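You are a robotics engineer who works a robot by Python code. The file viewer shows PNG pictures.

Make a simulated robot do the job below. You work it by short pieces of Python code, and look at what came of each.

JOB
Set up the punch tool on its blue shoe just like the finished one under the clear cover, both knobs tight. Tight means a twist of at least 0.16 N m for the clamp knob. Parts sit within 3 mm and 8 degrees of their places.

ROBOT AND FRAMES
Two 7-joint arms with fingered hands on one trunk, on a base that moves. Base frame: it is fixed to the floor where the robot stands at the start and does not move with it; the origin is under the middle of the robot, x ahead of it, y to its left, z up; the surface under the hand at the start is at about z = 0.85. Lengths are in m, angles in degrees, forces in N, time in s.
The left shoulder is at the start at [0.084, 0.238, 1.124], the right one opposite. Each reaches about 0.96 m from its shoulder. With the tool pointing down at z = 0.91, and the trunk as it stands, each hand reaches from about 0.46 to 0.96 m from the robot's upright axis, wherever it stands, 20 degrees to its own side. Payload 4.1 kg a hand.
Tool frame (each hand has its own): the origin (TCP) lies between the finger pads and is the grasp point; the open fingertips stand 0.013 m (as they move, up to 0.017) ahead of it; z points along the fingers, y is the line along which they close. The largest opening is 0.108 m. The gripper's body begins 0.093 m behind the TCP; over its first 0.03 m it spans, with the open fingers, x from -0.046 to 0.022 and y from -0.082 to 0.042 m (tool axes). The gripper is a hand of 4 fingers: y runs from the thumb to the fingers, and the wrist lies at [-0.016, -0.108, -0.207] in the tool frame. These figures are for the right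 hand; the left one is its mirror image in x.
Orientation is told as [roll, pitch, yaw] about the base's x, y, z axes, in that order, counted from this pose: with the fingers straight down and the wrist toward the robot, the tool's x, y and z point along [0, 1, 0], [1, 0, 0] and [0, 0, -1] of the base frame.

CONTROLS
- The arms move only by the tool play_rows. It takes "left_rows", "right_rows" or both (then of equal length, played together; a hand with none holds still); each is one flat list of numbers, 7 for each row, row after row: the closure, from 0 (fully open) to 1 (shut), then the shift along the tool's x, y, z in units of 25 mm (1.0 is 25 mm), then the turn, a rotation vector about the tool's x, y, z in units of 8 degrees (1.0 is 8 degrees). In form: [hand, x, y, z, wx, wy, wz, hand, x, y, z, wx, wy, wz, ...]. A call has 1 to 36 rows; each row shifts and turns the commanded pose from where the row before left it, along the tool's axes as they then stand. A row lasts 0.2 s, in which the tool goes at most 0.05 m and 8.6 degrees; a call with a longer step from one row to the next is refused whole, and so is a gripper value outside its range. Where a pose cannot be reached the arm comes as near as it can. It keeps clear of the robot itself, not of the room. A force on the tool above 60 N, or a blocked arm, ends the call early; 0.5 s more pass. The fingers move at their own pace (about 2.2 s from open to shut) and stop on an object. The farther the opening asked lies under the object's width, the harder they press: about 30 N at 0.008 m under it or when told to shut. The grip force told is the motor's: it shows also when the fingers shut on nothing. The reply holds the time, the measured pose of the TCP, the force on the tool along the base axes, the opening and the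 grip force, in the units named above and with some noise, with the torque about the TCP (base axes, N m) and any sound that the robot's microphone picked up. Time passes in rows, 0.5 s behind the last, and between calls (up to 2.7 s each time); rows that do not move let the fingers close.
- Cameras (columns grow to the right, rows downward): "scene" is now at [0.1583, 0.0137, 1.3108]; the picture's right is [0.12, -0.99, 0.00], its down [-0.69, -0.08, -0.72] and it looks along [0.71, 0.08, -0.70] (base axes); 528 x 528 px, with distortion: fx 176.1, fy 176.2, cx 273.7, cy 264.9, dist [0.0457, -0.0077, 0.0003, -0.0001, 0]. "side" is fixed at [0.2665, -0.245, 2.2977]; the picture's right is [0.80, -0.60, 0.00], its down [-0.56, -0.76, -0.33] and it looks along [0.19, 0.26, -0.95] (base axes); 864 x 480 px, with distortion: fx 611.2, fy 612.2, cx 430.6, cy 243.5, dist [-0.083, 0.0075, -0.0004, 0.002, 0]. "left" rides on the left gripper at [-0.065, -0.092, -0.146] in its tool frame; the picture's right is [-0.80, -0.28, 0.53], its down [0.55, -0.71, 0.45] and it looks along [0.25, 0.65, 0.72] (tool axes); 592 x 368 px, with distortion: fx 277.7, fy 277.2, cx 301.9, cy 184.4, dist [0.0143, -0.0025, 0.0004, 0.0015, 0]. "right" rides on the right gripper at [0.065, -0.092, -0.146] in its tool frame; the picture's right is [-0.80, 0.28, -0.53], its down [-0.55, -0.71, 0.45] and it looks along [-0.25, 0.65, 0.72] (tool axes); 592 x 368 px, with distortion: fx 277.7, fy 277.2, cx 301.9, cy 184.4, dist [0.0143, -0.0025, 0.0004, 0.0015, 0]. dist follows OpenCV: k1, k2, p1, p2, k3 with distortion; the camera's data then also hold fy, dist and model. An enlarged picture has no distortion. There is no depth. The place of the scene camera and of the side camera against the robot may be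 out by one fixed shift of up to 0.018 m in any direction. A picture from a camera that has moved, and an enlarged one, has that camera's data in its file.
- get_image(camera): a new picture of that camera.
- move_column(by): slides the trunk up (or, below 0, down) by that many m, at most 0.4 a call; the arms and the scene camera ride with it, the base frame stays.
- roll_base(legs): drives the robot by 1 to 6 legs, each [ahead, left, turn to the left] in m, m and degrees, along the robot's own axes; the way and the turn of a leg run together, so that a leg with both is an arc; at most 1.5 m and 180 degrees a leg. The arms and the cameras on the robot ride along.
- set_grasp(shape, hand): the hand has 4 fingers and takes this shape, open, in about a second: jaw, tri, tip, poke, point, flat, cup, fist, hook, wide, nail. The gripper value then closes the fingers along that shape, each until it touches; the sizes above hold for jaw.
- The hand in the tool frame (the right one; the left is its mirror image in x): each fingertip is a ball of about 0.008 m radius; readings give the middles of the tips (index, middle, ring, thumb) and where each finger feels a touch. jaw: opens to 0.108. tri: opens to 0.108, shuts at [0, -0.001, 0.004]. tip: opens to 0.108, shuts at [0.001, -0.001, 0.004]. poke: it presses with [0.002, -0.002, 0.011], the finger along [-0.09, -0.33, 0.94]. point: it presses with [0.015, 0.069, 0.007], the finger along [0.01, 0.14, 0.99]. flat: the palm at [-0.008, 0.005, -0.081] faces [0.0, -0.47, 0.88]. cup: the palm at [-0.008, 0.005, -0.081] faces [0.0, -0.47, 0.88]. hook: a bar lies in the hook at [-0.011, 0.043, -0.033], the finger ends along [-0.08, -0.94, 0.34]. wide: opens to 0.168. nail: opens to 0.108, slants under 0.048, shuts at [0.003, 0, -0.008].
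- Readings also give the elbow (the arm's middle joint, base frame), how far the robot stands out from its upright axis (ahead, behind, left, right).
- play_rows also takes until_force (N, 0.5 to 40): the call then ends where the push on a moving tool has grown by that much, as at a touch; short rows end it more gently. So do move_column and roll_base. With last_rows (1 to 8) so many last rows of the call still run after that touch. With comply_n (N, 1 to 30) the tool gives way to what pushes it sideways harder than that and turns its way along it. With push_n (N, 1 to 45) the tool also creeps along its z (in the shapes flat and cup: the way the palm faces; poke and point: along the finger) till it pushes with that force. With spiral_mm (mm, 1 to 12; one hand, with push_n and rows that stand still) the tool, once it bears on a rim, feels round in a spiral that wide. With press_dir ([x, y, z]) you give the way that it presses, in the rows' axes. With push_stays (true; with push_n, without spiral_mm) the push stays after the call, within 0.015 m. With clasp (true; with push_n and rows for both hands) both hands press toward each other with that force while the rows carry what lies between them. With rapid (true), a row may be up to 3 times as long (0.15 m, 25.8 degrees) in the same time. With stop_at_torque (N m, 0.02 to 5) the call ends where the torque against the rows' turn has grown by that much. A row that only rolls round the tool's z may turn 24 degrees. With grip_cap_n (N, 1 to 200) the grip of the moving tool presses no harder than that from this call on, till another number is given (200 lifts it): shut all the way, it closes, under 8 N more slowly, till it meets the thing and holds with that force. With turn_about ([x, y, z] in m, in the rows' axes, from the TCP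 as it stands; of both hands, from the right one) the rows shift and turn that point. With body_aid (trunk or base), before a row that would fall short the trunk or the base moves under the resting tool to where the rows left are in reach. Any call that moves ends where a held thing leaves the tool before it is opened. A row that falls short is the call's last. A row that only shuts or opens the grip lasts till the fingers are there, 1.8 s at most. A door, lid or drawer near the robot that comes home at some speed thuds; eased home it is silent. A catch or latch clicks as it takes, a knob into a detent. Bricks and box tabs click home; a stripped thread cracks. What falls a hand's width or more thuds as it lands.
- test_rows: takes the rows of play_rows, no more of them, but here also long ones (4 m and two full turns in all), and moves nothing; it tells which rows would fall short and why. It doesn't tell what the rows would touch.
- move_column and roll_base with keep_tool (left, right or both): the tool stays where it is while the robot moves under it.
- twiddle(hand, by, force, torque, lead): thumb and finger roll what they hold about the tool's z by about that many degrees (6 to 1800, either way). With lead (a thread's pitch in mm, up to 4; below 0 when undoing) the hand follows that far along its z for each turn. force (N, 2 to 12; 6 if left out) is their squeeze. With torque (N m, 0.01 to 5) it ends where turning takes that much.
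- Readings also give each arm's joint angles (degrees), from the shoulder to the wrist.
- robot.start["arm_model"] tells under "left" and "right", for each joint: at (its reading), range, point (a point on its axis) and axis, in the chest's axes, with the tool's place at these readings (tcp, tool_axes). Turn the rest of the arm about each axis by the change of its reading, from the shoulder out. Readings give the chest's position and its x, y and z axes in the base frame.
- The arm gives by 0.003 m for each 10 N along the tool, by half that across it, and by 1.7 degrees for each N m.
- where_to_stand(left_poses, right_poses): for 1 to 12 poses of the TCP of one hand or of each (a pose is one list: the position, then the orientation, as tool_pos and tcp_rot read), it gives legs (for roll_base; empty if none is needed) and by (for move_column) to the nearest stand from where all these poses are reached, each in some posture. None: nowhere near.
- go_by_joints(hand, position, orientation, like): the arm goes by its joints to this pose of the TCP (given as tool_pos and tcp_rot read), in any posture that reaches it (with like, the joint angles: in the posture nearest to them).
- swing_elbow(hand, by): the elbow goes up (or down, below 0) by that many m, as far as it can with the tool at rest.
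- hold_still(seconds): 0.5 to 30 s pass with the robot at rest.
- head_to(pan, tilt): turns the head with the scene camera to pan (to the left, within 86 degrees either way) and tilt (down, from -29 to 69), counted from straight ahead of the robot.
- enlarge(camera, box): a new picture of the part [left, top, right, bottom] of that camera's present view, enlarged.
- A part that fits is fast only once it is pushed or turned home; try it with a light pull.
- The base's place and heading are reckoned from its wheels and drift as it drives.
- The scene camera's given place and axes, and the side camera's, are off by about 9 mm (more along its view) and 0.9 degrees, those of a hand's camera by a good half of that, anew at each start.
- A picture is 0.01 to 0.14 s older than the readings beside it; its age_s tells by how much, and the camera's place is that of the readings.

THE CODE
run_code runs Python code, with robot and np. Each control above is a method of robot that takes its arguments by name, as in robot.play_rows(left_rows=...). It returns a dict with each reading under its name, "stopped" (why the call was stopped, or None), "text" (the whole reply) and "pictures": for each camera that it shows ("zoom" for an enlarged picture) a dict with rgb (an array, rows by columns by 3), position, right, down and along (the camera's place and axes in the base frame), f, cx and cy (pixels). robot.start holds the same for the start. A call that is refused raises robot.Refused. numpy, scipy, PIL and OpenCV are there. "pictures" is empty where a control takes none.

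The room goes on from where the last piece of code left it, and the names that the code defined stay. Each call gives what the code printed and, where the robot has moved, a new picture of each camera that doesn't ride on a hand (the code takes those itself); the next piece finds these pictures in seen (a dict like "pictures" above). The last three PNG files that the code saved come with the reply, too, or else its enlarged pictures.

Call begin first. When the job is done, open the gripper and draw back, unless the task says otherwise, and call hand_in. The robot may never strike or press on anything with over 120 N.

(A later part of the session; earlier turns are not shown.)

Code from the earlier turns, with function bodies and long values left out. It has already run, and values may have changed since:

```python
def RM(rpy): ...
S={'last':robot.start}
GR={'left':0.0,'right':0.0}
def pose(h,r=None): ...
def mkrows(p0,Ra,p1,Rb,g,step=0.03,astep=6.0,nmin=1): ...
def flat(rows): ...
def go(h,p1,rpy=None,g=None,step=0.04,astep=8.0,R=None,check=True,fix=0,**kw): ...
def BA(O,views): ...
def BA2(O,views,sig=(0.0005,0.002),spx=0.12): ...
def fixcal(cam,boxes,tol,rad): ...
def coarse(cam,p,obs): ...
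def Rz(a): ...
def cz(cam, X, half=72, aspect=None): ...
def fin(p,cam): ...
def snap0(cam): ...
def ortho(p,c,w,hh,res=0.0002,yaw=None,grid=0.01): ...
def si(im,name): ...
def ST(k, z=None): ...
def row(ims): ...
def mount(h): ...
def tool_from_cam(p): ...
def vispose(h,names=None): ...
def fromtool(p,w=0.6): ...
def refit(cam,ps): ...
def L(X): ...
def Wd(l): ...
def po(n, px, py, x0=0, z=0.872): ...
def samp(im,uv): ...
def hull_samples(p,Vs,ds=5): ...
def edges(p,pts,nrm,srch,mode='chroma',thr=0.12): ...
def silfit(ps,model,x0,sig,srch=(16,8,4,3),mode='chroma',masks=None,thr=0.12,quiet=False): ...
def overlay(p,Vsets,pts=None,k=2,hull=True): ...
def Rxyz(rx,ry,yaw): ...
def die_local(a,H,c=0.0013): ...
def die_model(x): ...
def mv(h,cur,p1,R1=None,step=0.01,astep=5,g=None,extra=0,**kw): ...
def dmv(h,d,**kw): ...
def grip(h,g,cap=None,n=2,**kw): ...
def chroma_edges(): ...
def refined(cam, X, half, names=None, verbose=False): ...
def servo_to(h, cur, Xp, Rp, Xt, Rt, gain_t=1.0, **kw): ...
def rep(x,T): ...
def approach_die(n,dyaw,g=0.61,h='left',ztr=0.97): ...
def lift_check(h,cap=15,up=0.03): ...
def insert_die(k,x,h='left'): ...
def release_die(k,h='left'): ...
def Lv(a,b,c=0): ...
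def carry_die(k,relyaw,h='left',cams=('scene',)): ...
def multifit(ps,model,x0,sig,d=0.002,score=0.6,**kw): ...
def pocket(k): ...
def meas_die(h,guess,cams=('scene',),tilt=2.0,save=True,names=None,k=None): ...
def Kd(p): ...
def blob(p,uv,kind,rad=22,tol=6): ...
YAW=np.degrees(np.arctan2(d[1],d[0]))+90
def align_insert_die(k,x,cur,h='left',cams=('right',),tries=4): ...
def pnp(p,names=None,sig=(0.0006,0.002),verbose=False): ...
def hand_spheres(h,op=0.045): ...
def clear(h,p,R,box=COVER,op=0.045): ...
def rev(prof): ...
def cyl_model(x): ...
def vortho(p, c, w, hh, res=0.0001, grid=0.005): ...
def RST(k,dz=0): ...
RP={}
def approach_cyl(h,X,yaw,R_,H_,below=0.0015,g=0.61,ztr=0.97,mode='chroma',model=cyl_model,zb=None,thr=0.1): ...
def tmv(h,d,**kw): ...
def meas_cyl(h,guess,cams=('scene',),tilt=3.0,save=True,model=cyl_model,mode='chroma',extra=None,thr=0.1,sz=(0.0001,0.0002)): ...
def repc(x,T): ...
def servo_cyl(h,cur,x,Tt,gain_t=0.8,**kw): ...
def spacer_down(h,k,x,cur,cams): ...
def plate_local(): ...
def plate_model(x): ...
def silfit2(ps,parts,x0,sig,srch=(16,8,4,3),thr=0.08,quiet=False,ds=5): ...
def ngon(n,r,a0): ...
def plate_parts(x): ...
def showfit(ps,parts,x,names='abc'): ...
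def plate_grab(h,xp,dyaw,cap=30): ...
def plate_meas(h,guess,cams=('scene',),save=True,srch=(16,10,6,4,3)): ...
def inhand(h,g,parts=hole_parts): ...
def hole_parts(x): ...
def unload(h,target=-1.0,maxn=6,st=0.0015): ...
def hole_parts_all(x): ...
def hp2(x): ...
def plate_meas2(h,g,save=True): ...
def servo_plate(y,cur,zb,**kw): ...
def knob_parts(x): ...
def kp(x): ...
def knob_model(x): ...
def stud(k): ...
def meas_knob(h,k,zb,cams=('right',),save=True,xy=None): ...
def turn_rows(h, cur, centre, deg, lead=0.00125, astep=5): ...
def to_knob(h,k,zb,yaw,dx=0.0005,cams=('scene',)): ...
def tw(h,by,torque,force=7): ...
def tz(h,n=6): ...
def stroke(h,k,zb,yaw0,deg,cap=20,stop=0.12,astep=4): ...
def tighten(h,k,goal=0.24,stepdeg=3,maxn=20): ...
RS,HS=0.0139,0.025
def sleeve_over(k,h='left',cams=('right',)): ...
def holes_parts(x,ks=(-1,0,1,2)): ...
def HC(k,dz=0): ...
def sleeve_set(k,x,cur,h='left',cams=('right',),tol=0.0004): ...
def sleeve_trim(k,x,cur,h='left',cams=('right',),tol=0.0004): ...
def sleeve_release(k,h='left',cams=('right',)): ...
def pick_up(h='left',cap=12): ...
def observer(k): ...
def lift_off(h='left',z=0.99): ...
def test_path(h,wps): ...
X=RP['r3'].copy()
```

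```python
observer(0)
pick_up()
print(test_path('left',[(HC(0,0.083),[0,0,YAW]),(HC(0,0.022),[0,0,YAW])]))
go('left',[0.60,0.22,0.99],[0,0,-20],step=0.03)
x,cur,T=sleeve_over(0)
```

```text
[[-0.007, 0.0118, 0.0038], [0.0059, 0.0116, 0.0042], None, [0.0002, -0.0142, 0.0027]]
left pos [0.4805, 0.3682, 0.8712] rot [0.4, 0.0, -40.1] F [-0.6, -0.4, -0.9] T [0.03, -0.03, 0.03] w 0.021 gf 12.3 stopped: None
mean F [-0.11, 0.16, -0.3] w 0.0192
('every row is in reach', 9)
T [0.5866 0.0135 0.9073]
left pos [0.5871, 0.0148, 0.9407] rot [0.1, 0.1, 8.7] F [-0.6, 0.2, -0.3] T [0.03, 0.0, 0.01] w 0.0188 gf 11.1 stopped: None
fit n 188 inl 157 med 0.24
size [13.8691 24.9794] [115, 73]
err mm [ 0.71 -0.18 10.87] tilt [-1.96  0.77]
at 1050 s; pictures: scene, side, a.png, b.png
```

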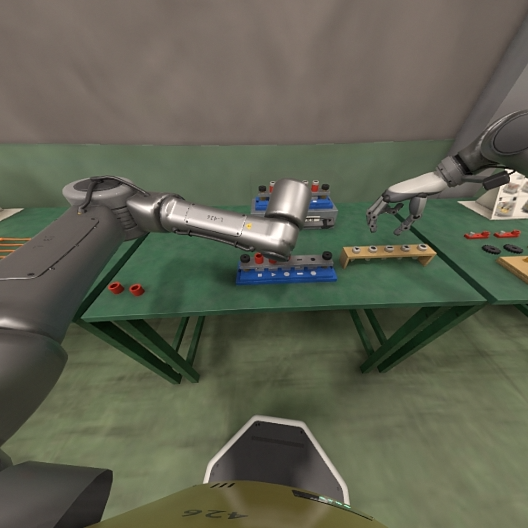

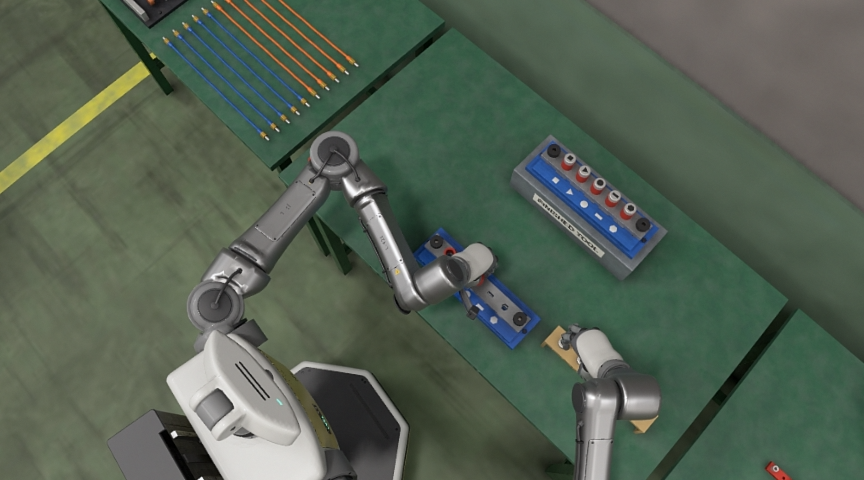

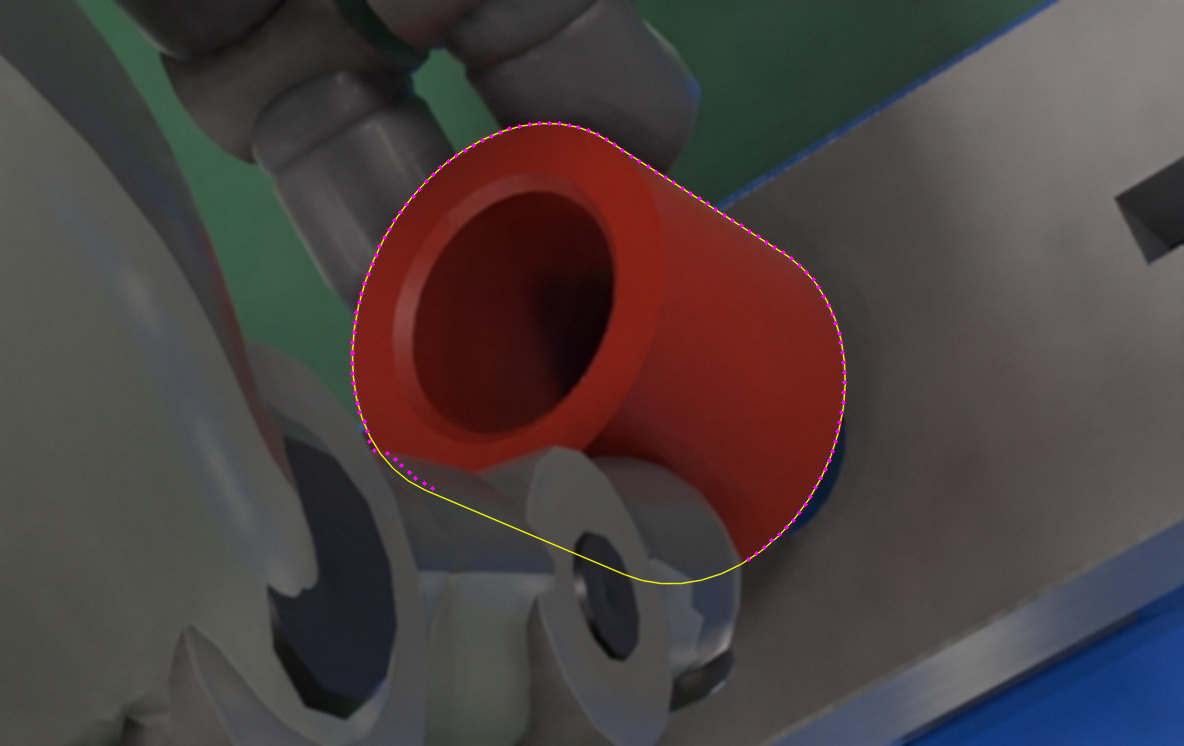

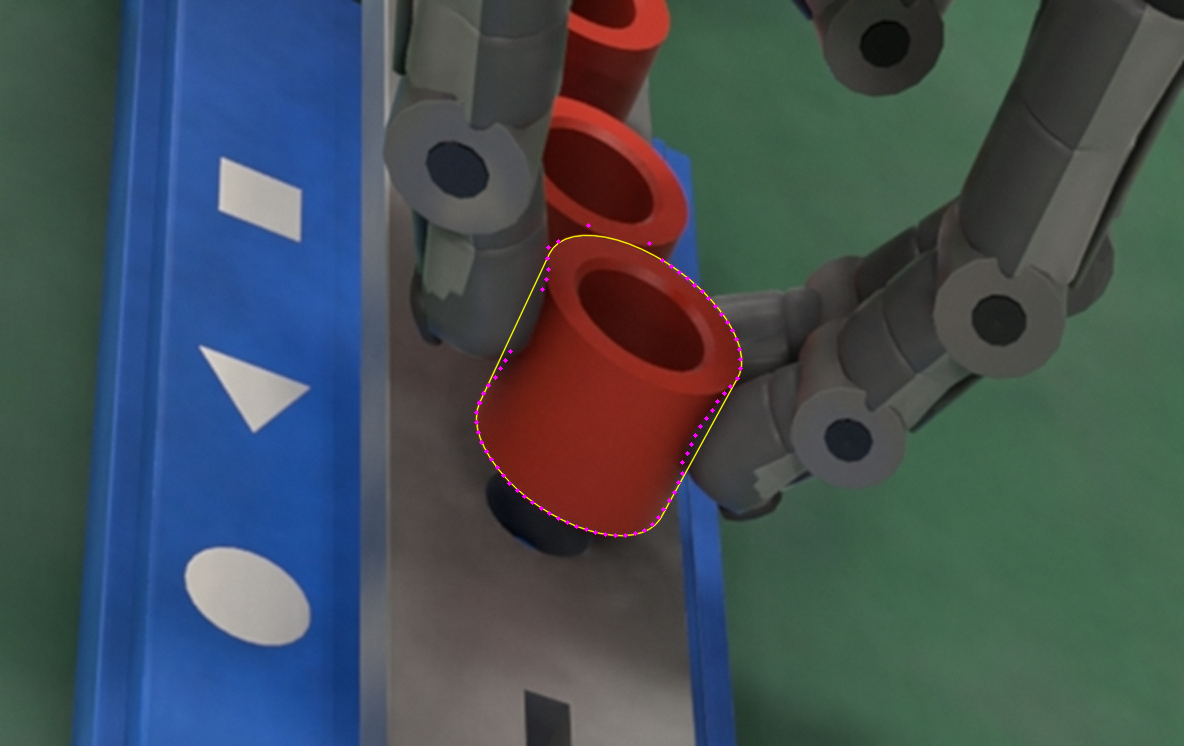

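```python
x,cur=sleeve_set(0,x,cur)
x,cur=sleeve_trim(0,x,cur,tol=0.0005)
x,cur=sleeve_release(0)
```

```text
fit n 195 inl 174 med 0.18
size [13.9065 24.9361] [115, 80]
err mm [-0.87  0.09  4.  ] tilt [-0.97  0.74]
fit n 194 inl 170 med 0.18
size [13.9118 24.8905] [115, 79]
err mm [ 0.7  -0.02  2.78] tilt [0.31 0.06]
fit n 194 inl 171 med 0.21
size [13.9128 24.8699] [114, 80]
err mm [-0.24 -0.12  1.86] tilt [0.42 0.  ]
None
left pos [0.5852, 0.0134, 0.9294] rot [2.0, -1.7, 8.6] F [1.3, 1.2, 1.7] T [0.02, -0.01, 0.01] w 0.02 gf 12.1 stopped: None
fit n 195 inl 172 med 0.21
size [13.9119 24.8006] [115, 80]
err mm [-1.15 -0.26  0.24] tilt [ 0.34 -0.39]
left pos [0.5879, 0.0137, 0.9287] rot [2.0, -1.7, 8.6] F [-0.3, 0.8, 2.2] T [-0.01, -0.01, 0.01] w 0.02 gf 11.9 stopped: None
fit n 193 inl 172 med 0.19
size [13.8929 24.8326] [113, 80]
err mm [0.46 0.14 0.25] tilt [ 0.34 -0.35]
left pos [0.5866, 0.0153, 0.9278] rot [2.0, -1.6, 8.6] F [0.8, -0.3, -0.5] T [0.02, 0.02, 0.0] w 0.0421 gf 0.0 stopped: None
fit n 234 inl 216 med 0.24
size [13.8997 24.817 ] [149, 85]
err mm [0.44 0.27 0.24] tilt [0. 0.]
at 1057 s; pictures: scene, side, a.png, b.png
```

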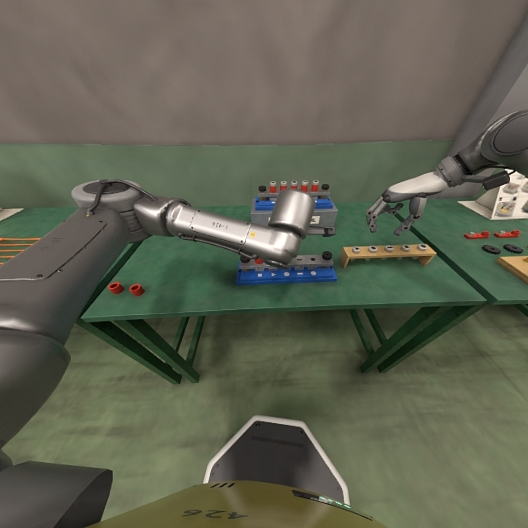

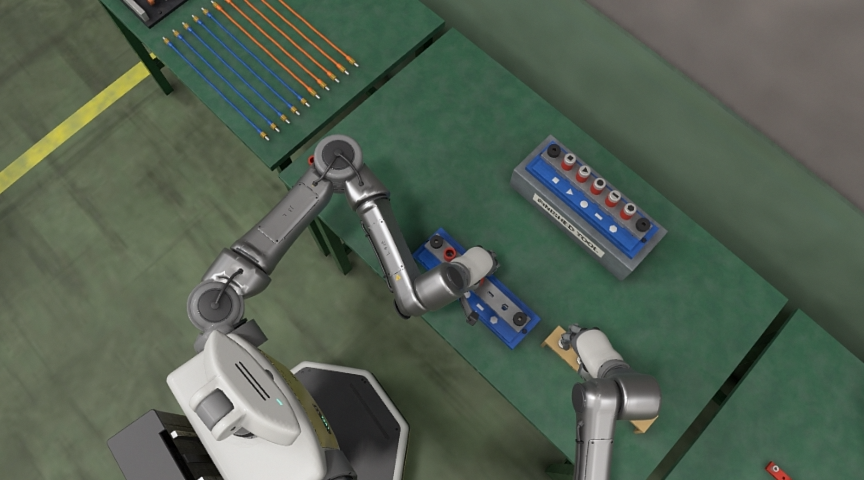

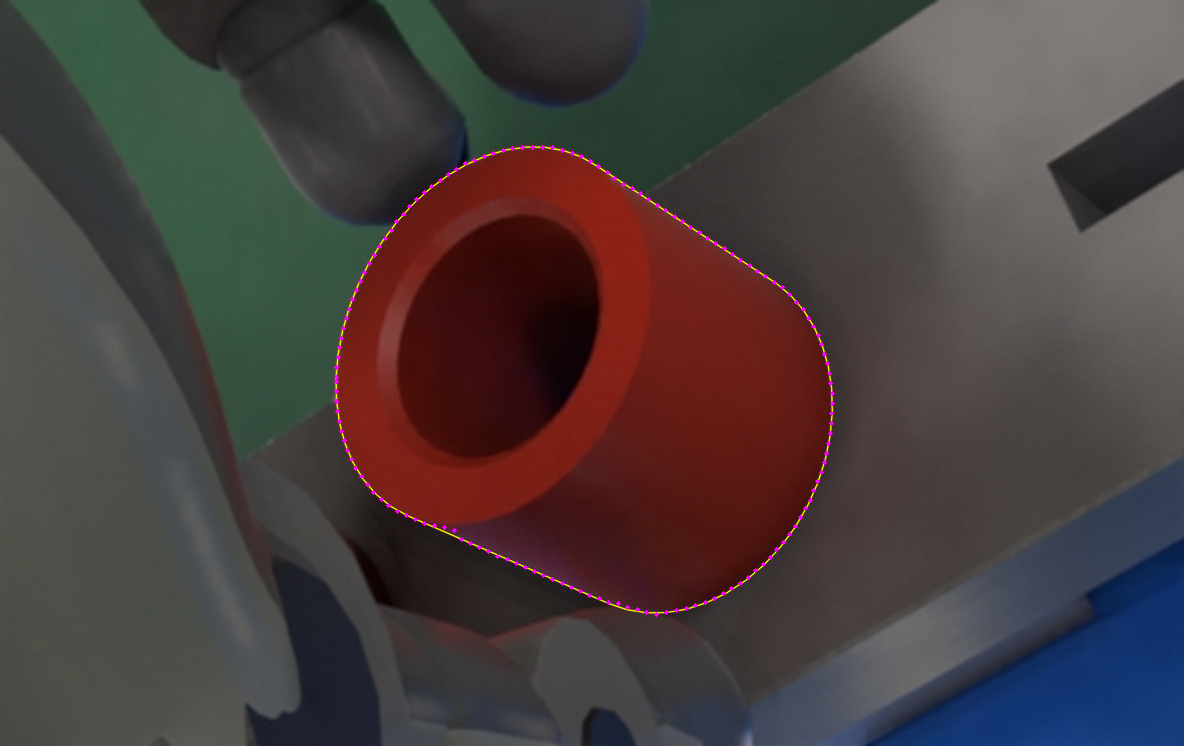

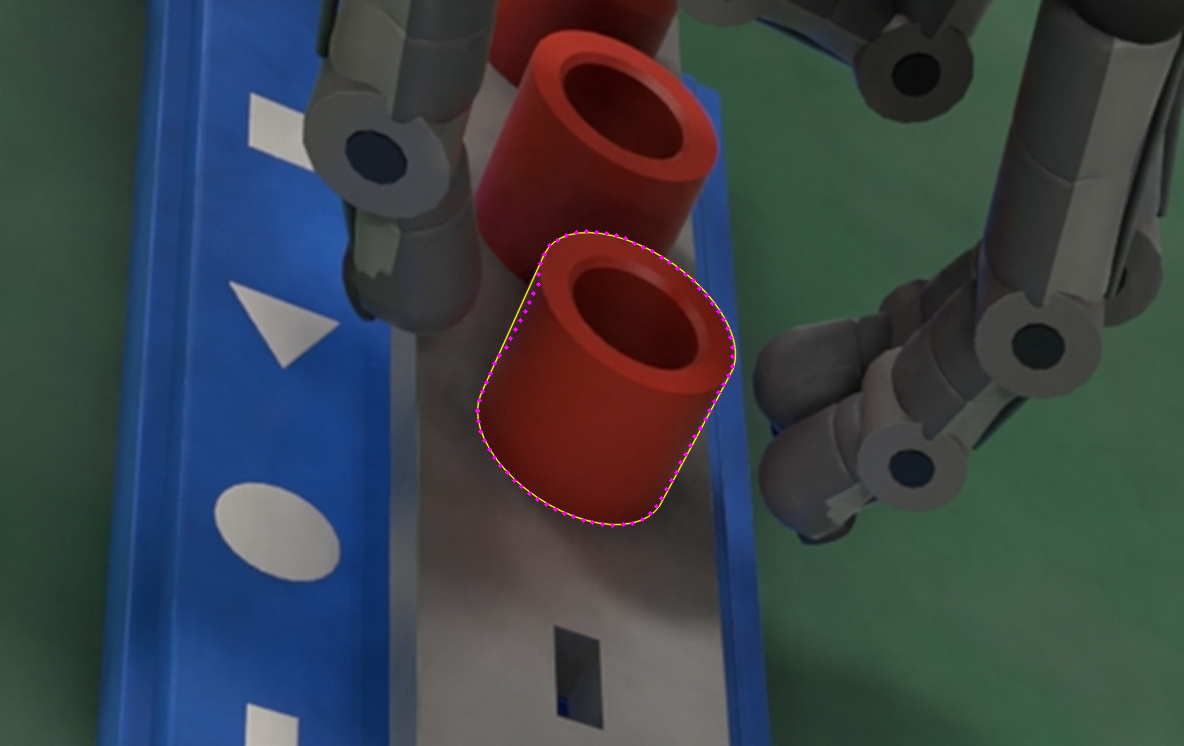

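```python
lift_off()
go('left',[0.58,0.25,0.99],[0,0,-20],step=0.04)
X=RP['r1'].copy(); X[1]+=0.001
x=approach_cyl('left',X,-22,RS,HS,below=0.003,g=0.6,ztr=0.985)
print({k:v for k,v in S['last'].items() if 'elbow' in k or 'joint' in k})
```

```text
fit n 121 inl 118 med 0.08
[0.4577 0.5248 0.8493 0.     0.     0.0139 0.0249]
fit n 151 inl 142 med 0.12
[0.4572 0.5253 0.8493 0.     0.     0.0139 0.0249]
fit n 157 inl 157 med 0.12
top in tool [ 0.8  0.4 -3.4]
left pos [0.4576, 0.525, 0.8704] rot [0.2, -0.2, -22.4] F [-0.8, 0.1, 0.4] T [0.0, -0.05, 0.01] w 0.0432 gf 0.0 stopped: None
{'left_joint angles': [55.4, 116.6, -83.2, 126.9, 94.8, -20.0, -0.4], 'left_elbow': [0.0638, 0.596, 1.2536], 'right_joint angles': [61.0, 68.1, -34.3, 106.2, 105.2, -77.7, -19.3], 'right_elbow': [0.3261, -0.5387, 1.1132], "left joints allow a turn about the tool's z of": [0.0, 0.0]}
at 1071 s; pictures: scene, side, a.png
```

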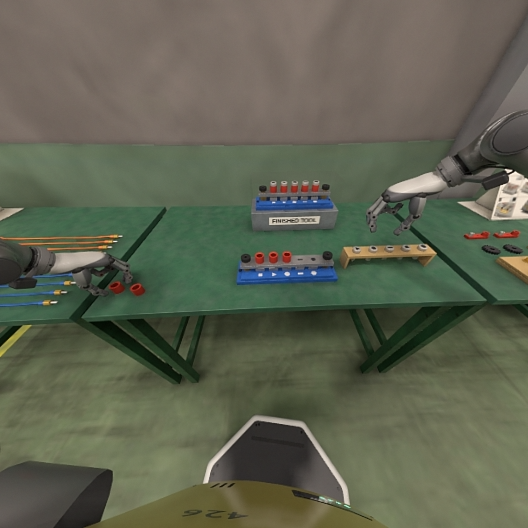

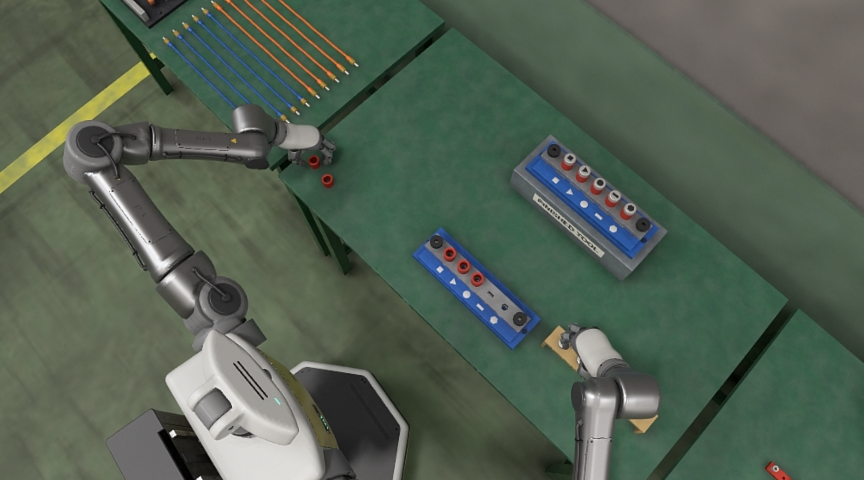

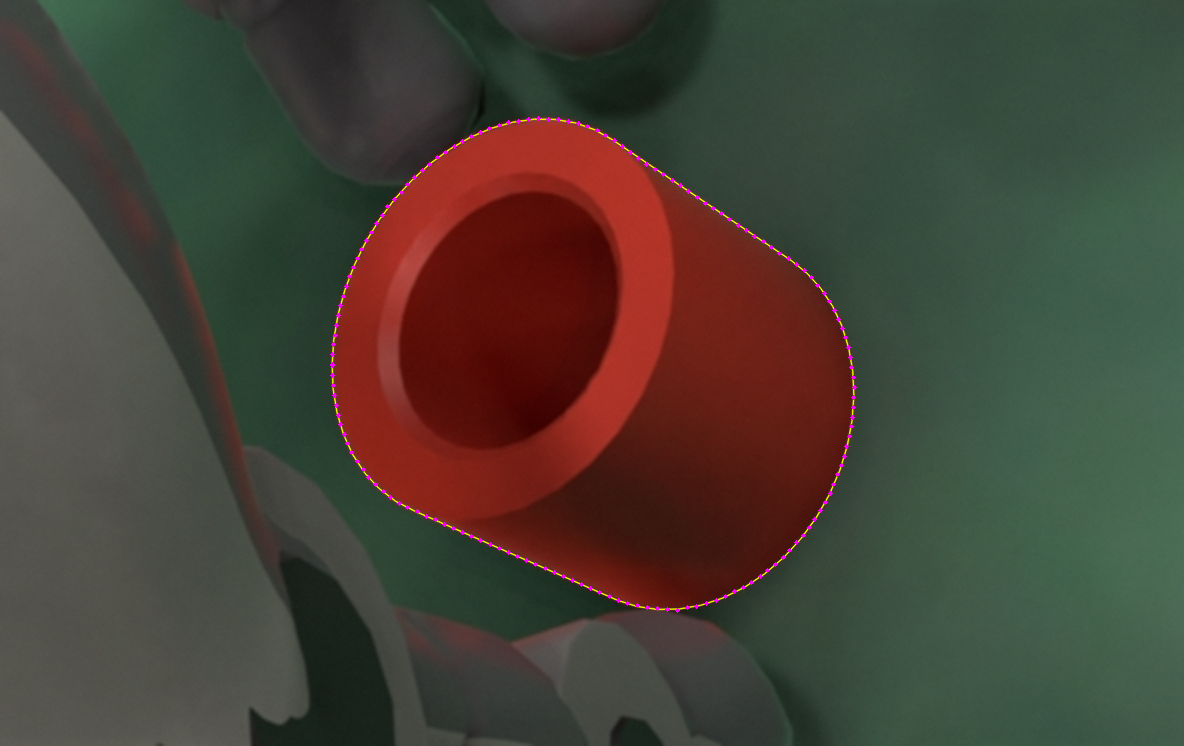

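```python
observer(1)
pick_up()
go('left',[0.60,0.22,0.99],[0,0,-20],step=0.03)
print(test_path('left',[(HC(1,0.083),[0,0,YAW]),(HC(1,0.022),[0,0,YAW])]))
x,cur,T=sleeve_over(1)
print({k:v for k,v in S['last'].items() if 'elbow' in k or 'joint' in k}, S['pnp_left'],S['pnp_right'])
```

```text
[[-0.0071, 0.012, 0.004], [0.0059, 0.0119, 0.0044], None, [0.0014, -0.014, 0.003]]
left pos [0.4577, 0.5252, 0.8709] rot [0.2, -0.3, -22.4] F [0.2, 0.4, 1.1] T [0.03, -0.06, 0.0] w 0.0208 gf 9.0 stopped: None
mean F [-0.07, 0.28, -0.01] w 0.0179
('every row is in reach', 7)
T [ 0.5931 -0.0299  0.9073]
left pos [0.5945, -0.0299, 0.9434] rot [0.3, 0.2, 8.4] F [-0.2, -0.3, -1.1] T [0.01, 0.01, 0.0] w 0.0194 gf 12.5 stopped: None
fit n 177 inl 151 med 0.28
size [13.843  25.0826] [108, 69]
err mm [ 0.47  0.39 13.43] tilt [-0.22  0.18]
{'left_joint angles': [86.6, 33.8, -77.4, 118.9, 54.5, -98.1, 109.3], 'left_elbow': [0.4689, 0.3123, 1.1444], 'right_joint angles': [59.1, 70.3, -32.5, 102.6, 107.5, -79.3, -25.1], 'right_elbow': [0.3112, -0.5497, 1.1171], "left joints allow a turn about the tool's z of": [260.0, -100.0]} ['s_tr', 's_ci', 's_sl', 's_hx', 'r_sq', 'r_tr'] ['s_sq', 's_tr', 's_ci', 's_sl', 's_hx', 'r_sq', 'r_tr']
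at 1086 s; pictures: scene, side, a.png, b.png
```

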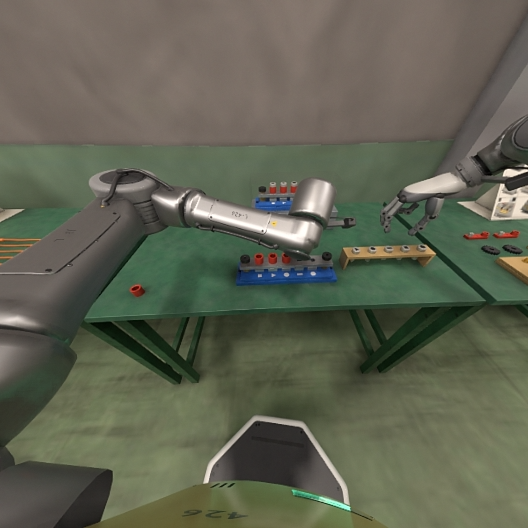

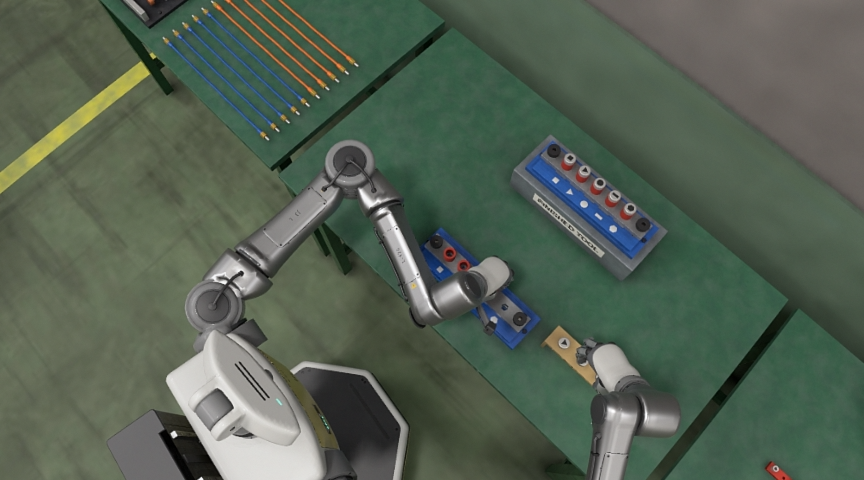

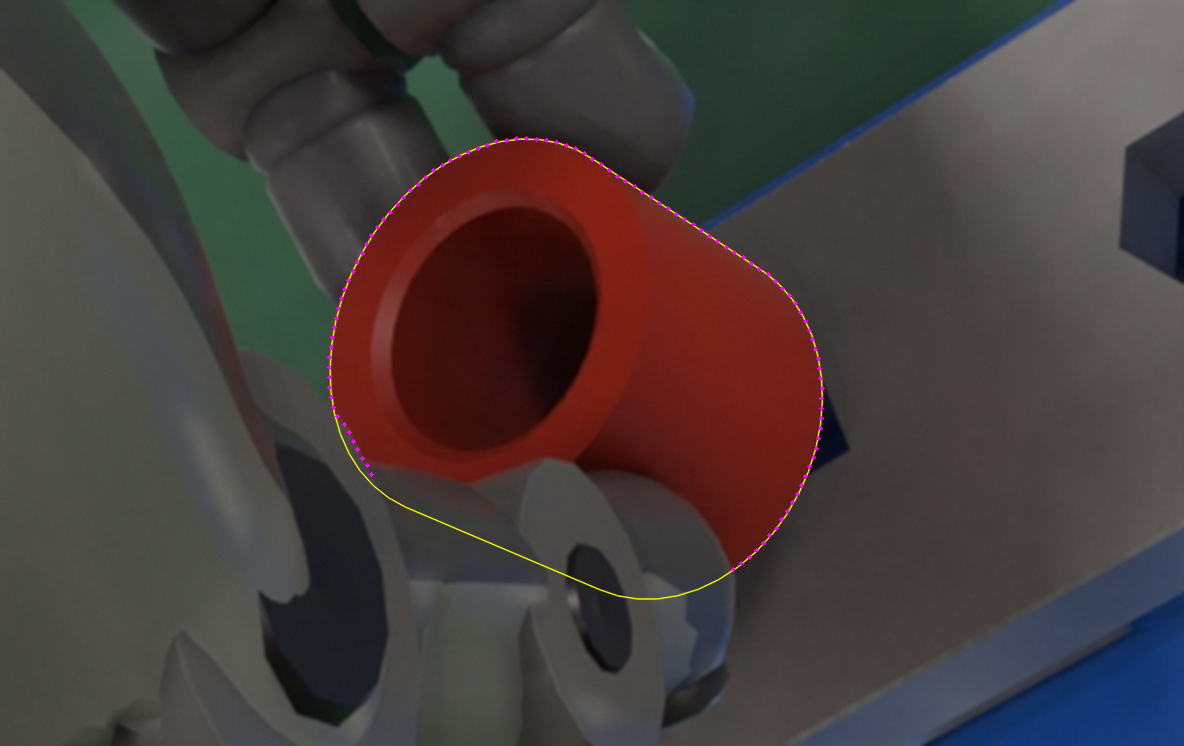

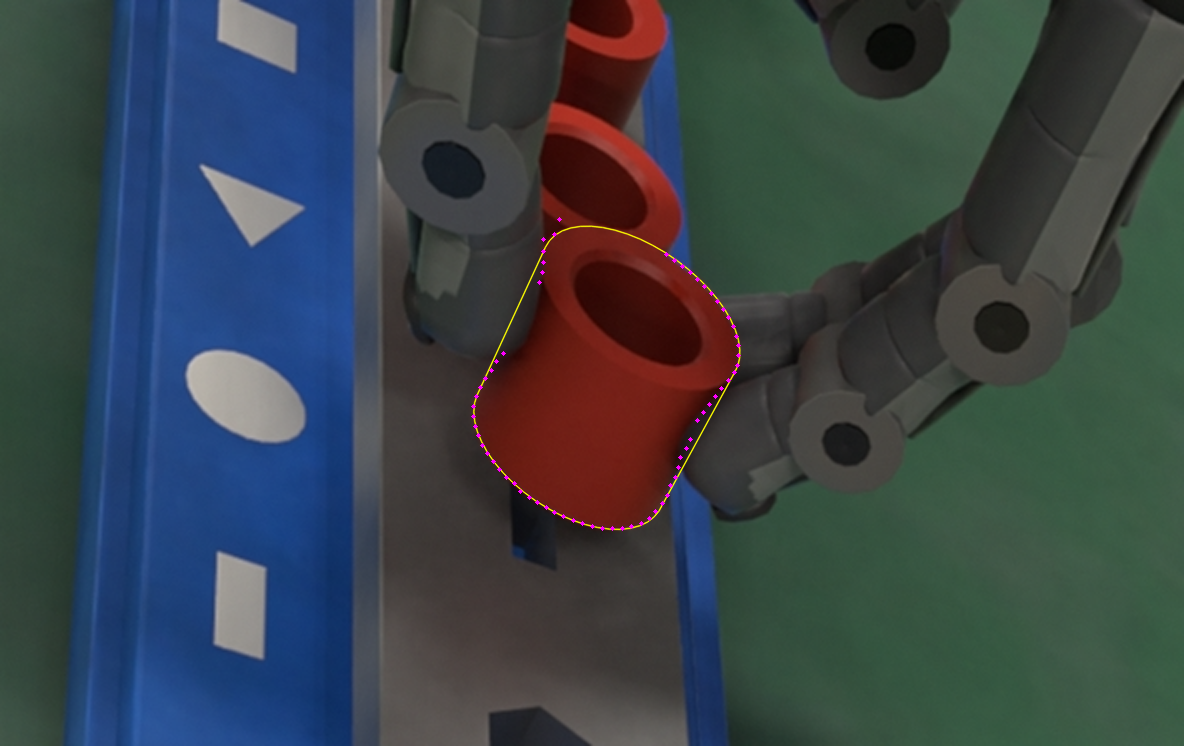

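```python
x,cur=sleeve_set(1,x,cur)
x,cur=sleeve_trim(1,x,cur,tol=0.0005)
x,cur=sleeve_release(1)
```

```text
fit n 188 inl 162 med 0.25
size [13.8572 25.0205] [109, 79]
err mm [-0.54  0.25  3.53] tilt [0.33 0.38]
fit n 185 inl 161 med 0.24
size [13.8482 25.0052] [107, 78]
err mm [0.66 0.65 2.28] tilt [ 0.69 -0.27]
fit n 186 inl 164 med 0.23
size [13.8517 24.9663] [108, 78]
err mm [-0.5  -0.19  2.35] tilt [-0.1  -0.23]
fit n 187 inl 162 med 0.24
size [13.8833 25.0261] [108, 79]
err mm [-0.89 -0.04  2.24] tilt [-0.37  0.5 ]
fit n 185 inl 159 med 0.27
size [13.8713 25.0164] [107, 78]
err mm [ 0.55 -0.12  1.86] tilt [-0.14 -0.04]
stopped in row 4 (left hand): the force on the tool changed by as much as was asked; the commanded pose now lies on the row's line, as far along as the tool got
left pos [0.595, -0.0287, 0.9292] rot [-0.3, 0.0, 8.8] F [-0.1, 0.0, 0.5] T [0.01, 0.02, 0.05] w 0.0198 gf 11.6 stopped: stopped in row 4 (left hand): the force on the tool changed by as much as was asked; the commanded pose now lies on the row's line, as far along as the tool got
fit n 186 inl 160 med 0.28
size [13.8653 24.9455] [107, 79]
err mm [1.19 0.21 0.15] tilt [ 0.27 -0.25]
left pos [0.5943, -0.0297, 0.9289] rot [-0.3, 0.0, 8.8] F [-0.5, -0.1, 0.5] T [0.01, -0.02, -0.03] w 0.0197 gf 12.3 stopped: None
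fit n 186 inl 160 med 0.3
size [13.8661 24.9488] [107, 79]
err mm [-0.27  0.13  0.18] tilt [ 0.32 -0.29]
left pos [0.5943, -0.0297, 0.9288] rot [-0.3, 0.0, 8.8] F [0.8, -0.5, 0.0] T [-0.02, 0.01, 0.02] w 0.0416 gf 0.1 stopped: None
fit n 232 inl 194 med 0.24
size [13.917  24.7499] [147, 85]
err mm [-0.4  -0.25  0.43] tilt [0. 0.]
at 1095 s; pictures: scene, side, a.png, b.png
```

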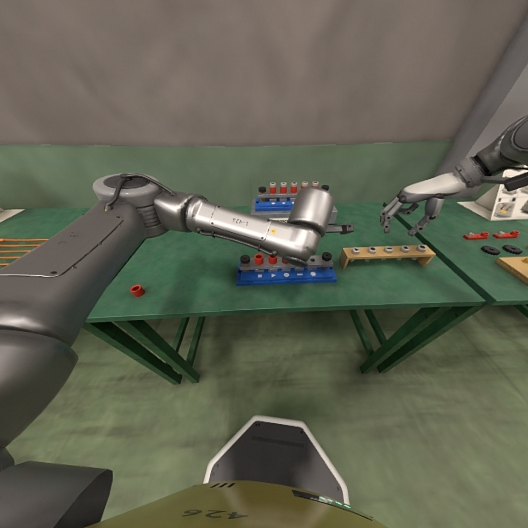

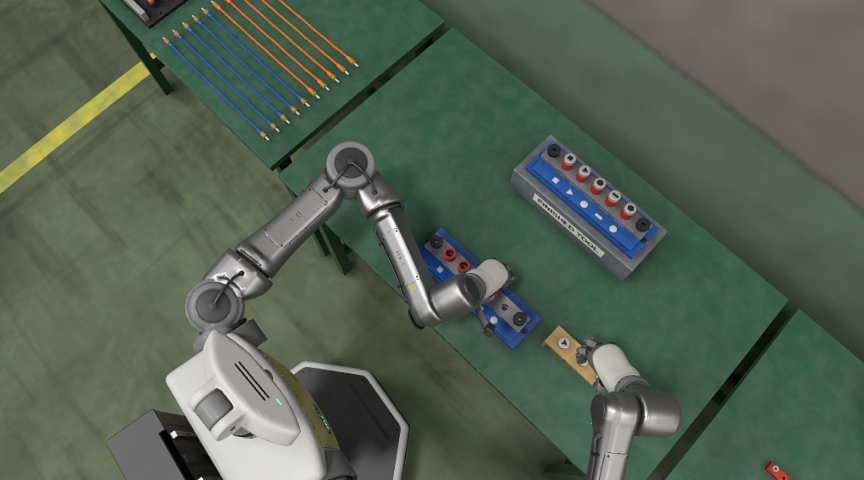

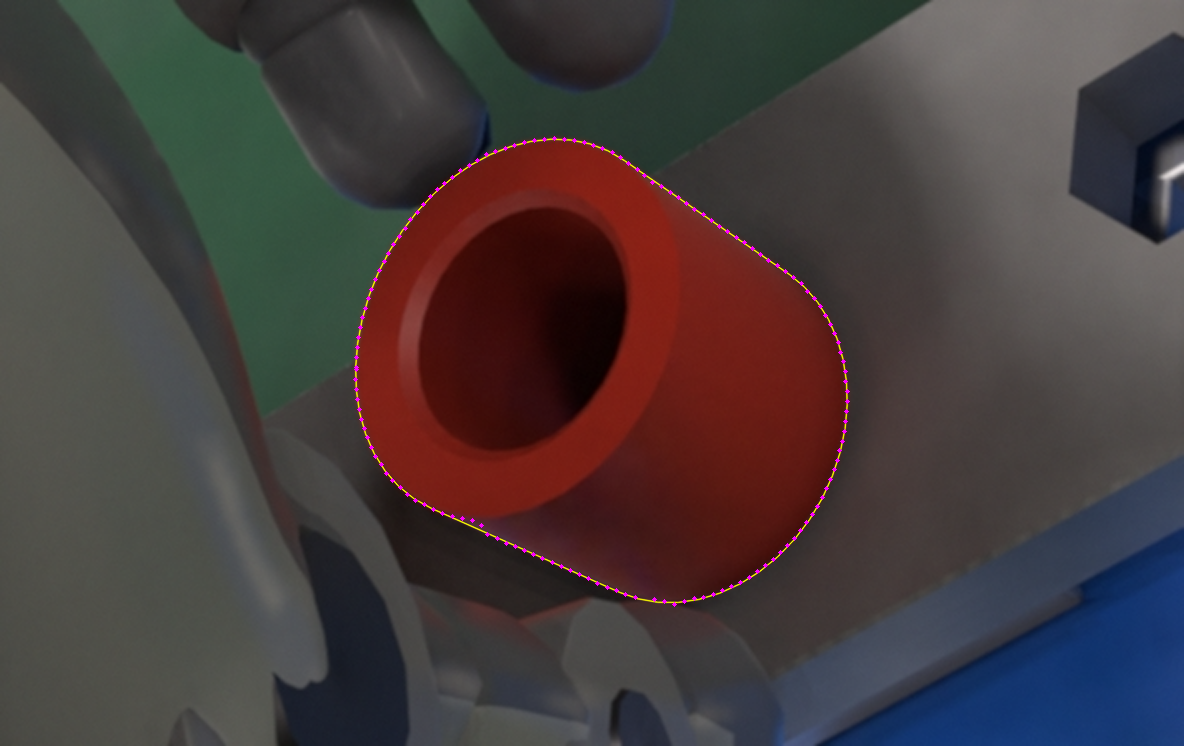

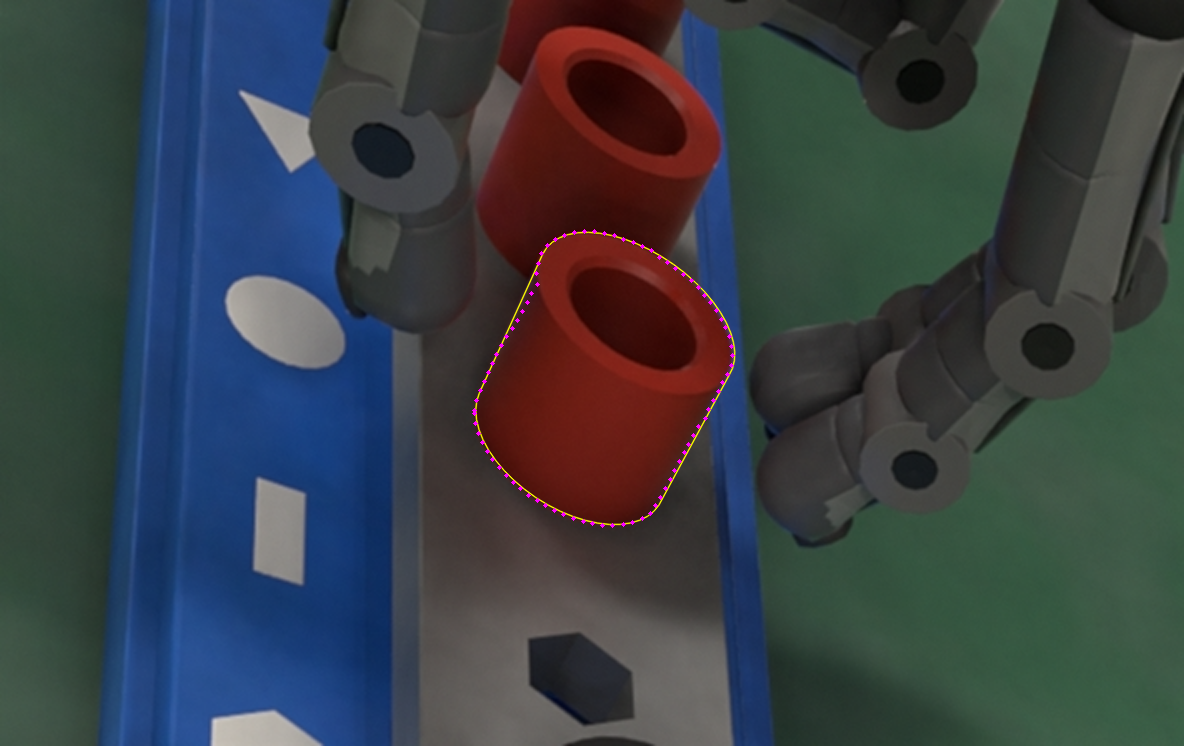

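```python
lift_off()
go('left',[0.58,0.25,0.99],[0,0,-25],step=0.04)
X=RP['r2'].copy(); X[1]+=0.002; X[0]-=0.001
x=approach_cyl('left',X,-35,RS,HS,below=0.003,g=0.6,ztr=0.985)
print({k:v for k,v in S['last'].items() if 'elbow' in k or 'joint' in k})
```

```text
fit n 141 inl 141 med 0.11
[0.4551 0.4595 0.8485 0.     0.     0.0139 0.0248]
fit n 149 inl 143 med 0.11
[0.4557 0.4584 0.849  0.     0.     0.0139 0.0248]
fit n 155 inl 155 med 0.12
top in tool [ 0.8  1.3 -1.7]
left pos [0.4531, 0.4587, 0.8718] rot [0.2, -0.2, -34.9] F [0.2, 0.4, 0.6] T [0.03, 0.01, 0.01] w 0.0423 gf 0.1 stopped: None
{'left_joint angles': [53.3, 113.9, -77.9, 132.0, 96.6, -22.2, -7.3], 'left_elbow': [0.0757, 0.5985, 1.2508], 'right_joint angles': [59.1, 70.2, -32.6, 102.2, 107.5, -79.3, -25.3], 'right_elbow': [0.3147, -0.5469, 1.1154], "left joints allow a turn about the tool's z of": [0.0, 0.0]}
at 1109 s; pictures: scene, side, a.png
```

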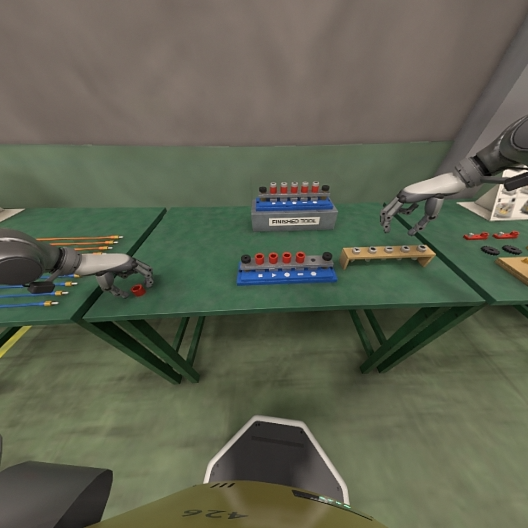

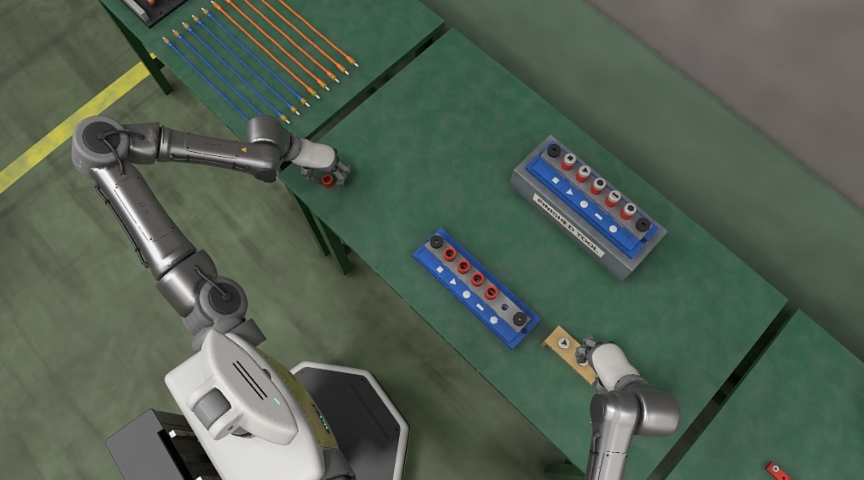

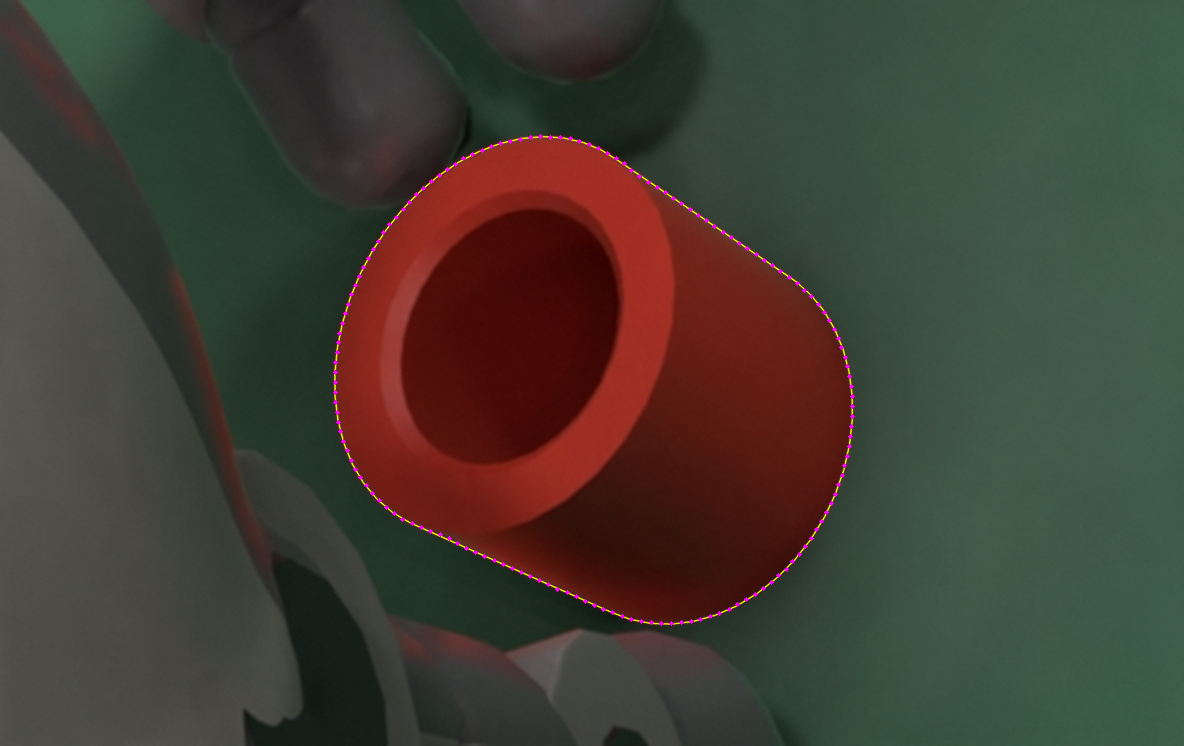

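```python
observer(2)
tmv('left',[0.0006,0.0012,0.001])
pick_up()
go('left',[0.60,0.22,0.99],[0,0,-20],step=0.03)
print(test_path('left',[(HC(2,0.083),[0,0,YAW]),(HC(2,0.022),[0,0,YAW])]))
x,cur,T=sleeve_over(2)
print({k:v for k,v in S['last'].items() if 'elbow' in k or 'joint' in k}, S['pnp_left'],S['pnp_right'])
```

```text
[[-0.0071, 0.0128, 0.0043], [0.0061, 0.0134, 0.0035], None, [0.0008, -0.0134, 0.0025]]
left pos [0.4568, 0.458, 0.8705] rot [0.2, -0.3, -34.9] F [0.4, -0.3, 0.7] T [0.0, 0.02, 0.03] w 0.0192 gf 9.3 stopped: None
mean F [-0.15, -0.01, -0.21] w 0.0201
('every row is in reach', 7)
T [ 0.5996 -0.0732  0.9073]
left pos [0.5989, -0.0701, 0.9447] rot [-0.1, 0.0, 8.7] F [-0.2, -0.4, -0.5] T [0.0, 0.02, 0.0] w 0.0197 gf 11.6 stopped: None
fit n 185 inl 143 med 0.31
size [13.9328 25.1069] [112, 73]
err mm [-0.4   2.38 14.91] tilt [1.28 1.31]
{'left_joint angles': [87.1, 27.6, -77.8, 113.4, 53.4, -98.6, 110.3], 'left_elbow': [0.4747, 0.2723, 1.1454], 'right_joint angles': [56.9, 71.9, -30.9, 97.4, 109.3, -81.2, -32.0], 'right_elbow': [0.2971, -0.5572, 1.1254], "left joints allow a turn about the tool's z of": [250.0, -80.0]} ['s_ci', 's_sl', 's_hx', 'r_sl'] ['s_sq', 's_tr', 's_ci', 's_sl', 's_hx', 'r_sq', 'r_tr']
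at 1124 s; pictures: scene, side, a.png, b.png
```

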